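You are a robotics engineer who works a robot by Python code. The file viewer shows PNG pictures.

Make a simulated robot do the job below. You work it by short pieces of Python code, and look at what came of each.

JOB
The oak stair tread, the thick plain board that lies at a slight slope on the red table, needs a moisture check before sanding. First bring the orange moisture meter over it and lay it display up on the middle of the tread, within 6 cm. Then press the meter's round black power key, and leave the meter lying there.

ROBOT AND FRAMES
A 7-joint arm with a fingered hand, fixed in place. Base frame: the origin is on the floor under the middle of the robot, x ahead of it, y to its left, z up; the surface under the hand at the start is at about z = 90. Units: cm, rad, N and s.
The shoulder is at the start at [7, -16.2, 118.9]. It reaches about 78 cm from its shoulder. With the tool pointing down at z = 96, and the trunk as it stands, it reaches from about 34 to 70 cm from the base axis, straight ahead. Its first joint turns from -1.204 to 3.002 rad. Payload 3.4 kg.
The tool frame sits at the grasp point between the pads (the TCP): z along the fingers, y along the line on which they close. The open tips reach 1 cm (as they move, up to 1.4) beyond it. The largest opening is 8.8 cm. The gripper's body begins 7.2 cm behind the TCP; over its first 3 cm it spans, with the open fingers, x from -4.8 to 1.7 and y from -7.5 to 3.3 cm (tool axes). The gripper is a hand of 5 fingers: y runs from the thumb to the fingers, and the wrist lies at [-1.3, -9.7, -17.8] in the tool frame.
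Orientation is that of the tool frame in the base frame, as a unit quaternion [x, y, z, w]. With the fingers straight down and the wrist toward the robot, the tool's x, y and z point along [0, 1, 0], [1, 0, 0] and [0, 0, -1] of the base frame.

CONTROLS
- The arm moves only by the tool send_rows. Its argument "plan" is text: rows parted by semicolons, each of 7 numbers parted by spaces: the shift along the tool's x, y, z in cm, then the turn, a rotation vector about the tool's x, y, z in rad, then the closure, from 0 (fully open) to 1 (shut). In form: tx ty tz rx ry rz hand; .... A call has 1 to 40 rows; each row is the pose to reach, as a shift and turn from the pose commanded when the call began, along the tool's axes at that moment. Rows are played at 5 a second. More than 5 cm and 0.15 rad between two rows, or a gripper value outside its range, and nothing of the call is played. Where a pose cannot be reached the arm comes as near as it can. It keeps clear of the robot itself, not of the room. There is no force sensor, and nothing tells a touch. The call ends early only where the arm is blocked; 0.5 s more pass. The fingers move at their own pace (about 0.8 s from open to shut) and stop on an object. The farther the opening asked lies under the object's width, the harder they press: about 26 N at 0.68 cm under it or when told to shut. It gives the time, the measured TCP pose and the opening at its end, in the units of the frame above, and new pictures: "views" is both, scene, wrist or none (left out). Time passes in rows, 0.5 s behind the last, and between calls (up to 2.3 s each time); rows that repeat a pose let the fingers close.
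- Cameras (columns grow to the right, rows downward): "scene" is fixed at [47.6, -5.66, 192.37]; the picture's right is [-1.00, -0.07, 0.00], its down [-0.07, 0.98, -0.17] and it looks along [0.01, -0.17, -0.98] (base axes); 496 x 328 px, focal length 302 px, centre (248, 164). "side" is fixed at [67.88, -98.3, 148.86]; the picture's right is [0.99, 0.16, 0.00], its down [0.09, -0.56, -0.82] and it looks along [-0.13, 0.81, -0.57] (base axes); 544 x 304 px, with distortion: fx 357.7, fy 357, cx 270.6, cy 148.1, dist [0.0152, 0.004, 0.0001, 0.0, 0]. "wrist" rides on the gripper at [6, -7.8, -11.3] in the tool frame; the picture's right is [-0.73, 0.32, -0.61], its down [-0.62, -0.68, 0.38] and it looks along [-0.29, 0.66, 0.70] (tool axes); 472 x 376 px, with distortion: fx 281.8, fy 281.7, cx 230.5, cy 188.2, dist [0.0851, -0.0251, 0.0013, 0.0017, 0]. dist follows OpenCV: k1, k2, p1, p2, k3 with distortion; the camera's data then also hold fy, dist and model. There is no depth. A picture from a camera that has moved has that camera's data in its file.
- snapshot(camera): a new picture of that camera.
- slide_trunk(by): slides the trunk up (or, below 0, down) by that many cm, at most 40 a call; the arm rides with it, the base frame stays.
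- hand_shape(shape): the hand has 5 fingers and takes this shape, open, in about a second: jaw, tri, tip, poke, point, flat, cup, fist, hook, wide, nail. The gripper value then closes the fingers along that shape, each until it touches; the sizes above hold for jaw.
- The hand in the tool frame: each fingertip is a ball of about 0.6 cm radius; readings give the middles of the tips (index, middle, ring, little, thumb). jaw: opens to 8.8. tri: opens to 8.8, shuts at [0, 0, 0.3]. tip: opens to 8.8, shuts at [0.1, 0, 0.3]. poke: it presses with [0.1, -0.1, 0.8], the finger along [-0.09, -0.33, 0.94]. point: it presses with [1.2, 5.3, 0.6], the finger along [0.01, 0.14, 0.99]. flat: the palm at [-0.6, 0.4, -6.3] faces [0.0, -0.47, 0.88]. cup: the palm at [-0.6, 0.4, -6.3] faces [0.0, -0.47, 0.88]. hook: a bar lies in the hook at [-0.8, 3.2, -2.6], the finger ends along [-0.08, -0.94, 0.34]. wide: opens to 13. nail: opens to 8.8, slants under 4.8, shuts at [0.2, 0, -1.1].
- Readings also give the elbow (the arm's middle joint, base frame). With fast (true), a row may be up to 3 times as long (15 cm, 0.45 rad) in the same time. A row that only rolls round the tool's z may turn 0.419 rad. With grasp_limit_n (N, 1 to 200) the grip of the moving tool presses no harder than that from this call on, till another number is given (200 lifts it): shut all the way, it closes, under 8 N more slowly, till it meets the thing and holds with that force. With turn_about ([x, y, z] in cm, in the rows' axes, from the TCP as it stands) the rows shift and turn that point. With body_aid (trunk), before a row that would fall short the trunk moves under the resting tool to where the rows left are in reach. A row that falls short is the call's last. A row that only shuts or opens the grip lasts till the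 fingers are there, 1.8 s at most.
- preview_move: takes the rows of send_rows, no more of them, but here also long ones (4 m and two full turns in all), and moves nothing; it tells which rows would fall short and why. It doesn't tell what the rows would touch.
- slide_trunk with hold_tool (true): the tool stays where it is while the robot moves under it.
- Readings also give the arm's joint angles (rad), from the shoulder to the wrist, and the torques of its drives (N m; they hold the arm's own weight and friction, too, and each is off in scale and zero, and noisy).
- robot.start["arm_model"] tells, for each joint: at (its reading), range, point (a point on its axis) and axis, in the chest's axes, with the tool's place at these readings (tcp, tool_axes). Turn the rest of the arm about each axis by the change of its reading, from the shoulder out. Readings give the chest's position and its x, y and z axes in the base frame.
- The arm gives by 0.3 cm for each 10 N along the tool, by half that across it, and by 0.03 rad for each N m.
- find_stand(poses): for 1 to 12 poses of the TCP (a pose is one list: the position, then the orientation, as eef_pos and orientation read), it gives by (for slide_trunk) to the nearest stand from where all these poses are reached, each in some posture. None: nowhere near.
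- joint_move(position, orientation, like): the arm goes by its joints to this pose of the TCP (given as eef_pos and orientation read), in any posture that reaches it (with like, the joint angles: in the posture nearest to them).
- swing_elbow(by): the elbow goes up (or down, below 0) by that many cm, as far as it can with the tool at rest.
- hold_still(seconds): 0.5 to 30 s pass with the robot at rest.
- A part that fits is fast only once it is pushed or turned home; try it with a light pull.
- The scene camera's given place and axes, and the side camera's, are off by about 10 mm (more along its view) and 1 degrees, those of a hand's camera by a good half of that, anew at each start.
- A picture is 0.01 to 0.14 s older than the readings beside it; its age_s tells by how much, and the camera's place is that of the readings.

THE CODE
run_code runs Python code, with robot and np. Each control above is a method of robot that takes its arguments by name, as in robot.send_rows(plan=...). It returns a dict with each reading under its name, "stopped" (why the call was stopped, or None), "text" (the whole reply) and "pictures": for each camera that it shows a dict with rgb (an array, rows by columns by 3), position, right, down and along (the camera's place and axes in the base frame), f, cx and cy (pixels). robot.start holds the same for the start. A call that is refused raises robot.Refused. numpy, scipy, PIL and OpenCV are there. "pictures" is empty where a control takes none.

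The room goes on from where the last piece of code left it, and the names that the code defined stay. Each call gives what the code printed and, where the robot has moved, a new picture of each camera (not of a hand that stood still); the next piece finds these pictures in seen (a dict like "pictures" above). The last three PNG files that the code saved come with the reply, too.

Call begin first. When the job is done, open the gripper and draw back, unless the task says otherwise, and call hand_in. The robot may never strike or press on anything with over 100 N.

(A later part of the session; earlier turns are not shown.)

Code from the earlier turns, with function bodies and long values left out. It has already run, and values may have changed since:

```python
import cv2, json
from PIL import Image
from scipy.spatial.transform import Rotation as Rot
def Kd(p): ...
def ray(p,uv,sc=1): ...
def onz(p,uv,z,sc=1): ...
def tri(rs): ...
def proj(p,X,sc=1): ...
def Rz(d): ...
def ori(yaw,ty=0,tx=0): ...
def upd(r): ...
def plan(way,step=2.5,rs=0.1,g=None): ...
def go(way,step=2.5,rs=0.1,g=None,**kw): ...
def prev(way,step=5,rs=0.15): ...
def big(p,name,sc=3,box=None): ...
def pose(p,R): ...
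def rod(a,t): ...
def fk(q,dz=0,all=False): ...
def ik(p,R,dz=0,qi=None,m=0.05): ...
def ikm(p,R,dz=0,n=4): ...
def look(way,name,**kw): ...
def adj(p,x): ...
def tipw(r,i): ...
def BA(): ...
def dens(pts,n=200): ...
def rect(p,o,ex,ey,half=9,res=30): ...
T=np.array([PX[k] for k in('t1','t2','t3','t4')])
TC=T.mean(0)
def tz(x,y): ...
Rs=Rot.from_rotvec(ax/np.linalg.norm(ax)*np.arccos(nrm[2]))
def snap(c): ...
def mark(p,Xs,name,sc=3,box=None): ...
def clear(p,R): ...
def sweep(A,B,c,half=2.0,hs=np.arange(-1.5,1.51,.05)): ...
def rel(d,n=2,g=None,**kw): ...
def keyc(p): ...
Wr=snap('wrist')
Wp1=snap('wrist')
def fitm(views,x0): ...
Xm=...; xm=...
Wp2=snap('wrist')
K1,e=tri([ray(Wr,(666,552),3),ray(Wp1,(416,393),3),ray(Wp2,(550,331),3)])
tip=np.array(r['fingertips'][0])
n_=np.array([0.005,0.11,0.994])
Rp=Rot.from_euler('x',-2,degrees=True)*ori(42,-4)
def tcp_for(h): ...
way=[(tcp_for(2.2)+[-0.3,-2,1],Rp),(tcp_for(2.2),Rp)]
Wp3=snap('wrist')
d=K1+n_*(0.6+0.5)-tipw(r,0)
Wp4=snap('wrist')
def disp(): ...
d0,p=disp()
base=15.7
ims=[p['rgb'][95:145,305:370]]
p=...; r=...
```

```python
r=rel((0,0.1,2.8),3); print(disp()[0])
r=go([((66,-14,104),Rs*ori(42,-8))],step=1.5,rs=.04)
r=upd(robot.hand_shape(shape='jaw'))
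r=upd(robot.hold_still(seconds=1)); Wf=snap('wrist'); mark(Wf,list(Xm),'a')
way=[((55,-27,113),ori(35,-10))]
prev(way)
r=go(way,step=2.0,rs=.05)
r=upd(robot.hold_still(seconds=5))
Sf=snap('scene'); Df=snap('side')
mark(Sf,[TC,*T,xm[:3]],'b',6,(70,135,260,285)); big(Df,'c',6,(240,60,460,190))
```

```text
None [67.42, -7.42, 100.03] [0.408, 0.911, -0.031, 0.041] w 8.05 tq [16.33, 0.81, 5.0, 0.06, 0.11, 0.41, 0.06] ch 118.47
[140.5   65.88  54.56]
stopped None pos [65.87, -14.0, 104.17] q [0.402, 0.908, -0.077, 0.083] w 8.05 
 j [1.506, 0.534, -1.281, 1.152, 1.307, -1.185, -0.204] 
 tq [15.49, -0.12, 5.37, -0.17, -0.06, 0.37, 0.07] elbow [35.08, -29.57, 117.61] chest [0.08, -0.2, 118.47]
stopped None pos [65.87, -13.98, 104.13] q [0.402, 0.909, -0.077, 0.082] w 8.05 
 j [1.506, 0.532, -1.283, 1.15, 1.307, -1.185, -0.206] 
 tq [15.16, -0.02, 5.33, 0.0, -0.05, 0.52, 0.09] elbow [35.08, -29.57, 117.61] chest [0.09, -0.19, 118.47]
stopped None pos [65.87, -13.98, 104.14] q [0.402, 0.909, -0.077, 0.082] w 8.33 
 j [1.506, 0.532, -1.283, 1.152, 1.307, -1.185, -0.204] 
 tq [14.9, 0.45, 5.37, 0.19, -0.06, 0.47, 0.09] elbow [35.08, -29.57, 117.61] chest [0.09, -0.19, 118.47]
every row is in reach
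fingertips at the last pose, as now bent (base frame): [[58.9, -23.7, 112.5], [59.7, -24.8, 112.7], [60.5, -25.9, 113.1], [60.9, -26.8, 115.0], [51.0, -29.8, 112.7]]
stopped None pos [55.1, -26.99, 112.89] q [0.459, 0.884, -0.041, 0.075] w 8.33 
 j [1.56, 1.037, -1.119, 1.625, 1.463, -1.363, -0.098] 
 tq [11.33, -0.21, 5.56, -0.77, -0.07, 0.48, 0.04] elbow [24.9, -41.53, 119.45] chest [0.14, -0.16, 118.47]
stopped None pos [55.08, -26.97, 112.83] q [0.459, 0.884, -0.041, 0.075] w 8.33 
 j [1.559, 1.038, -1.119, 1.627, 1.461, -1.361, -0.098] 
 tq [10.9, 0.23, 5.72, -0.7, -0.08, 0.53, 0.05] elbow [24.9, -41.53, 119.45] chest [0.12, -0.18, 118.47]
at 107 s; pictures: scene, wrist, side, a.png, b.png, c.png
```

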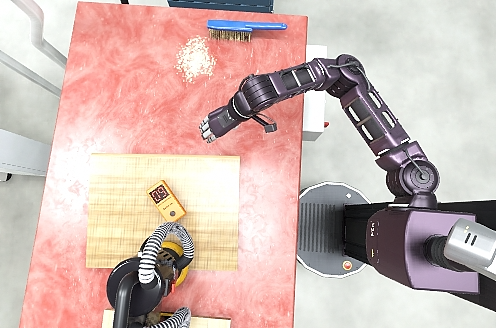

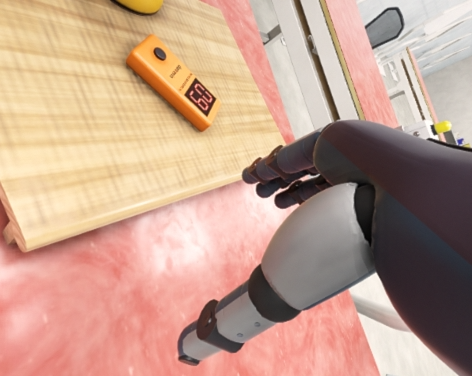

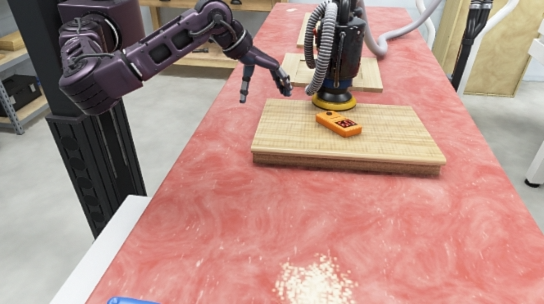

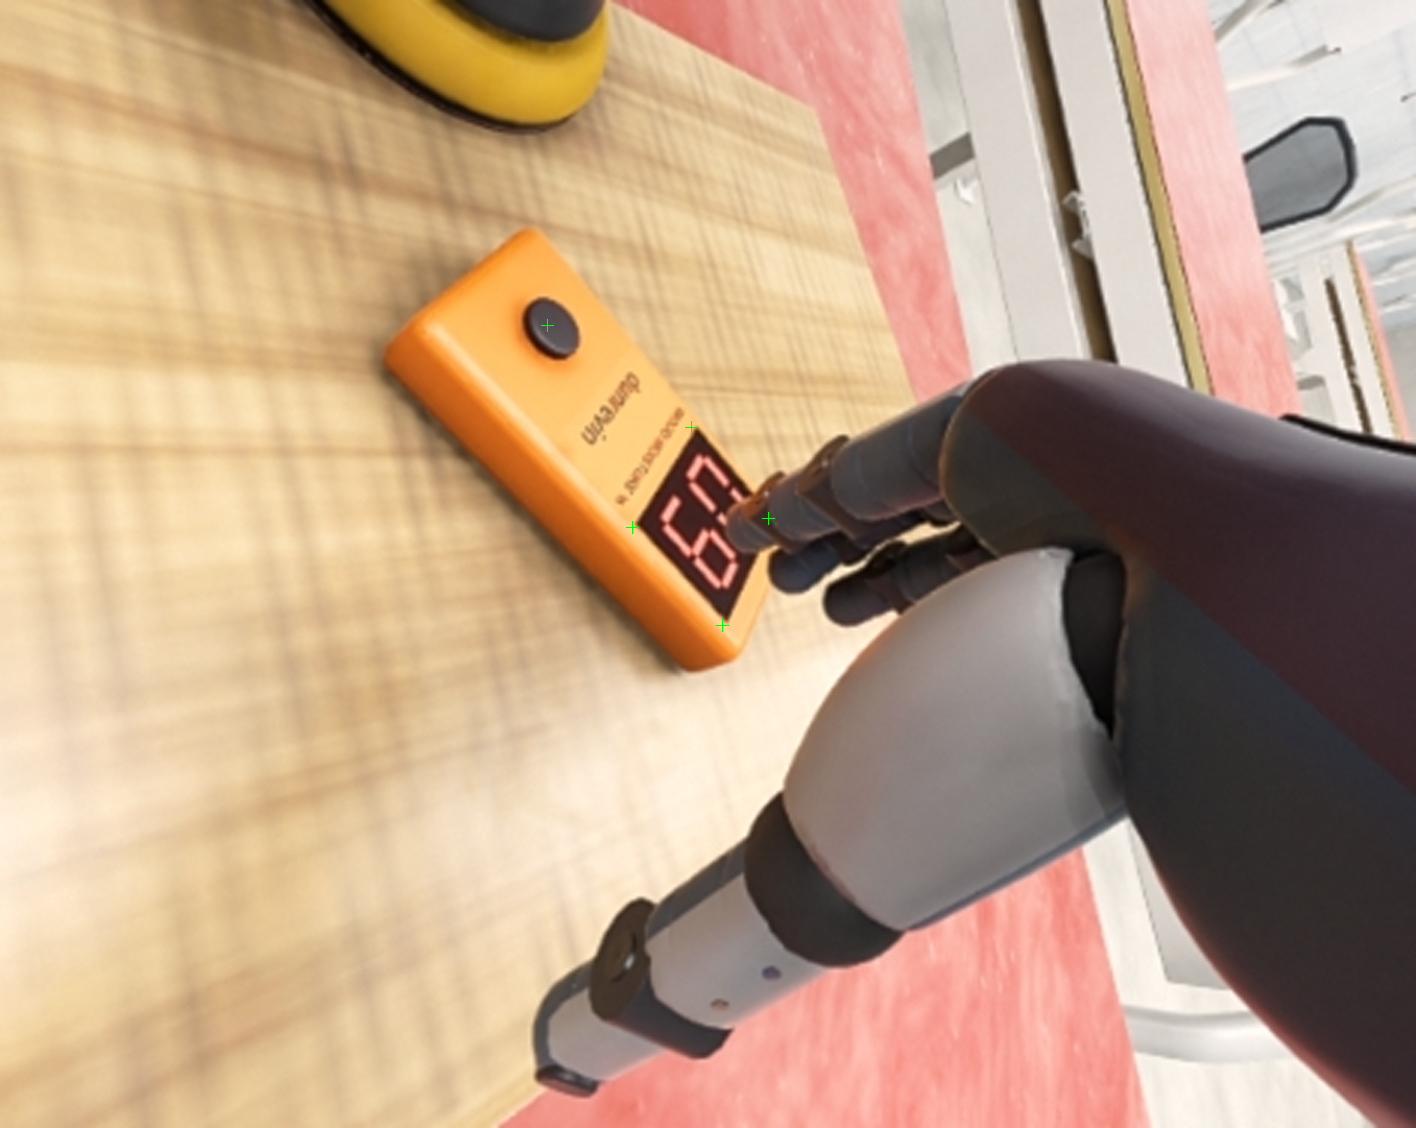

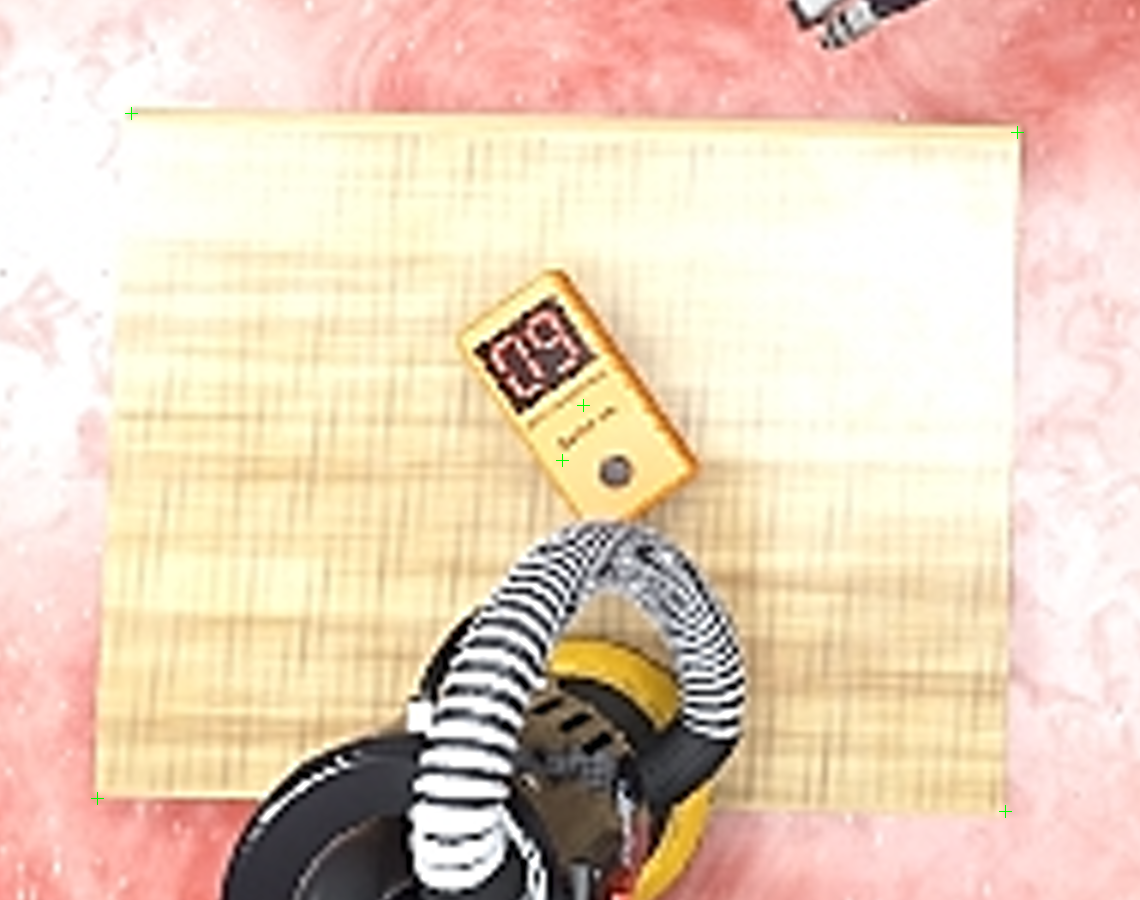

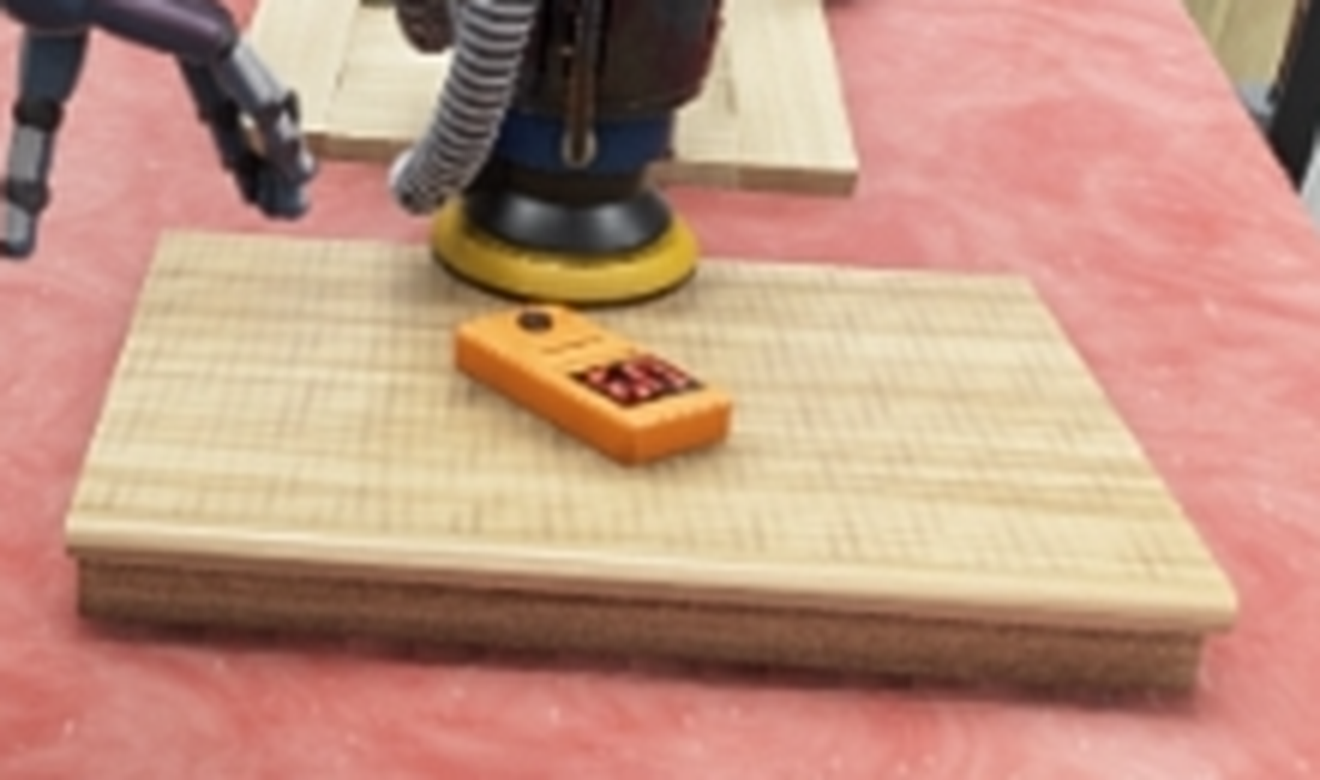

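Request:
hand_in()

```text
Handed in.
```

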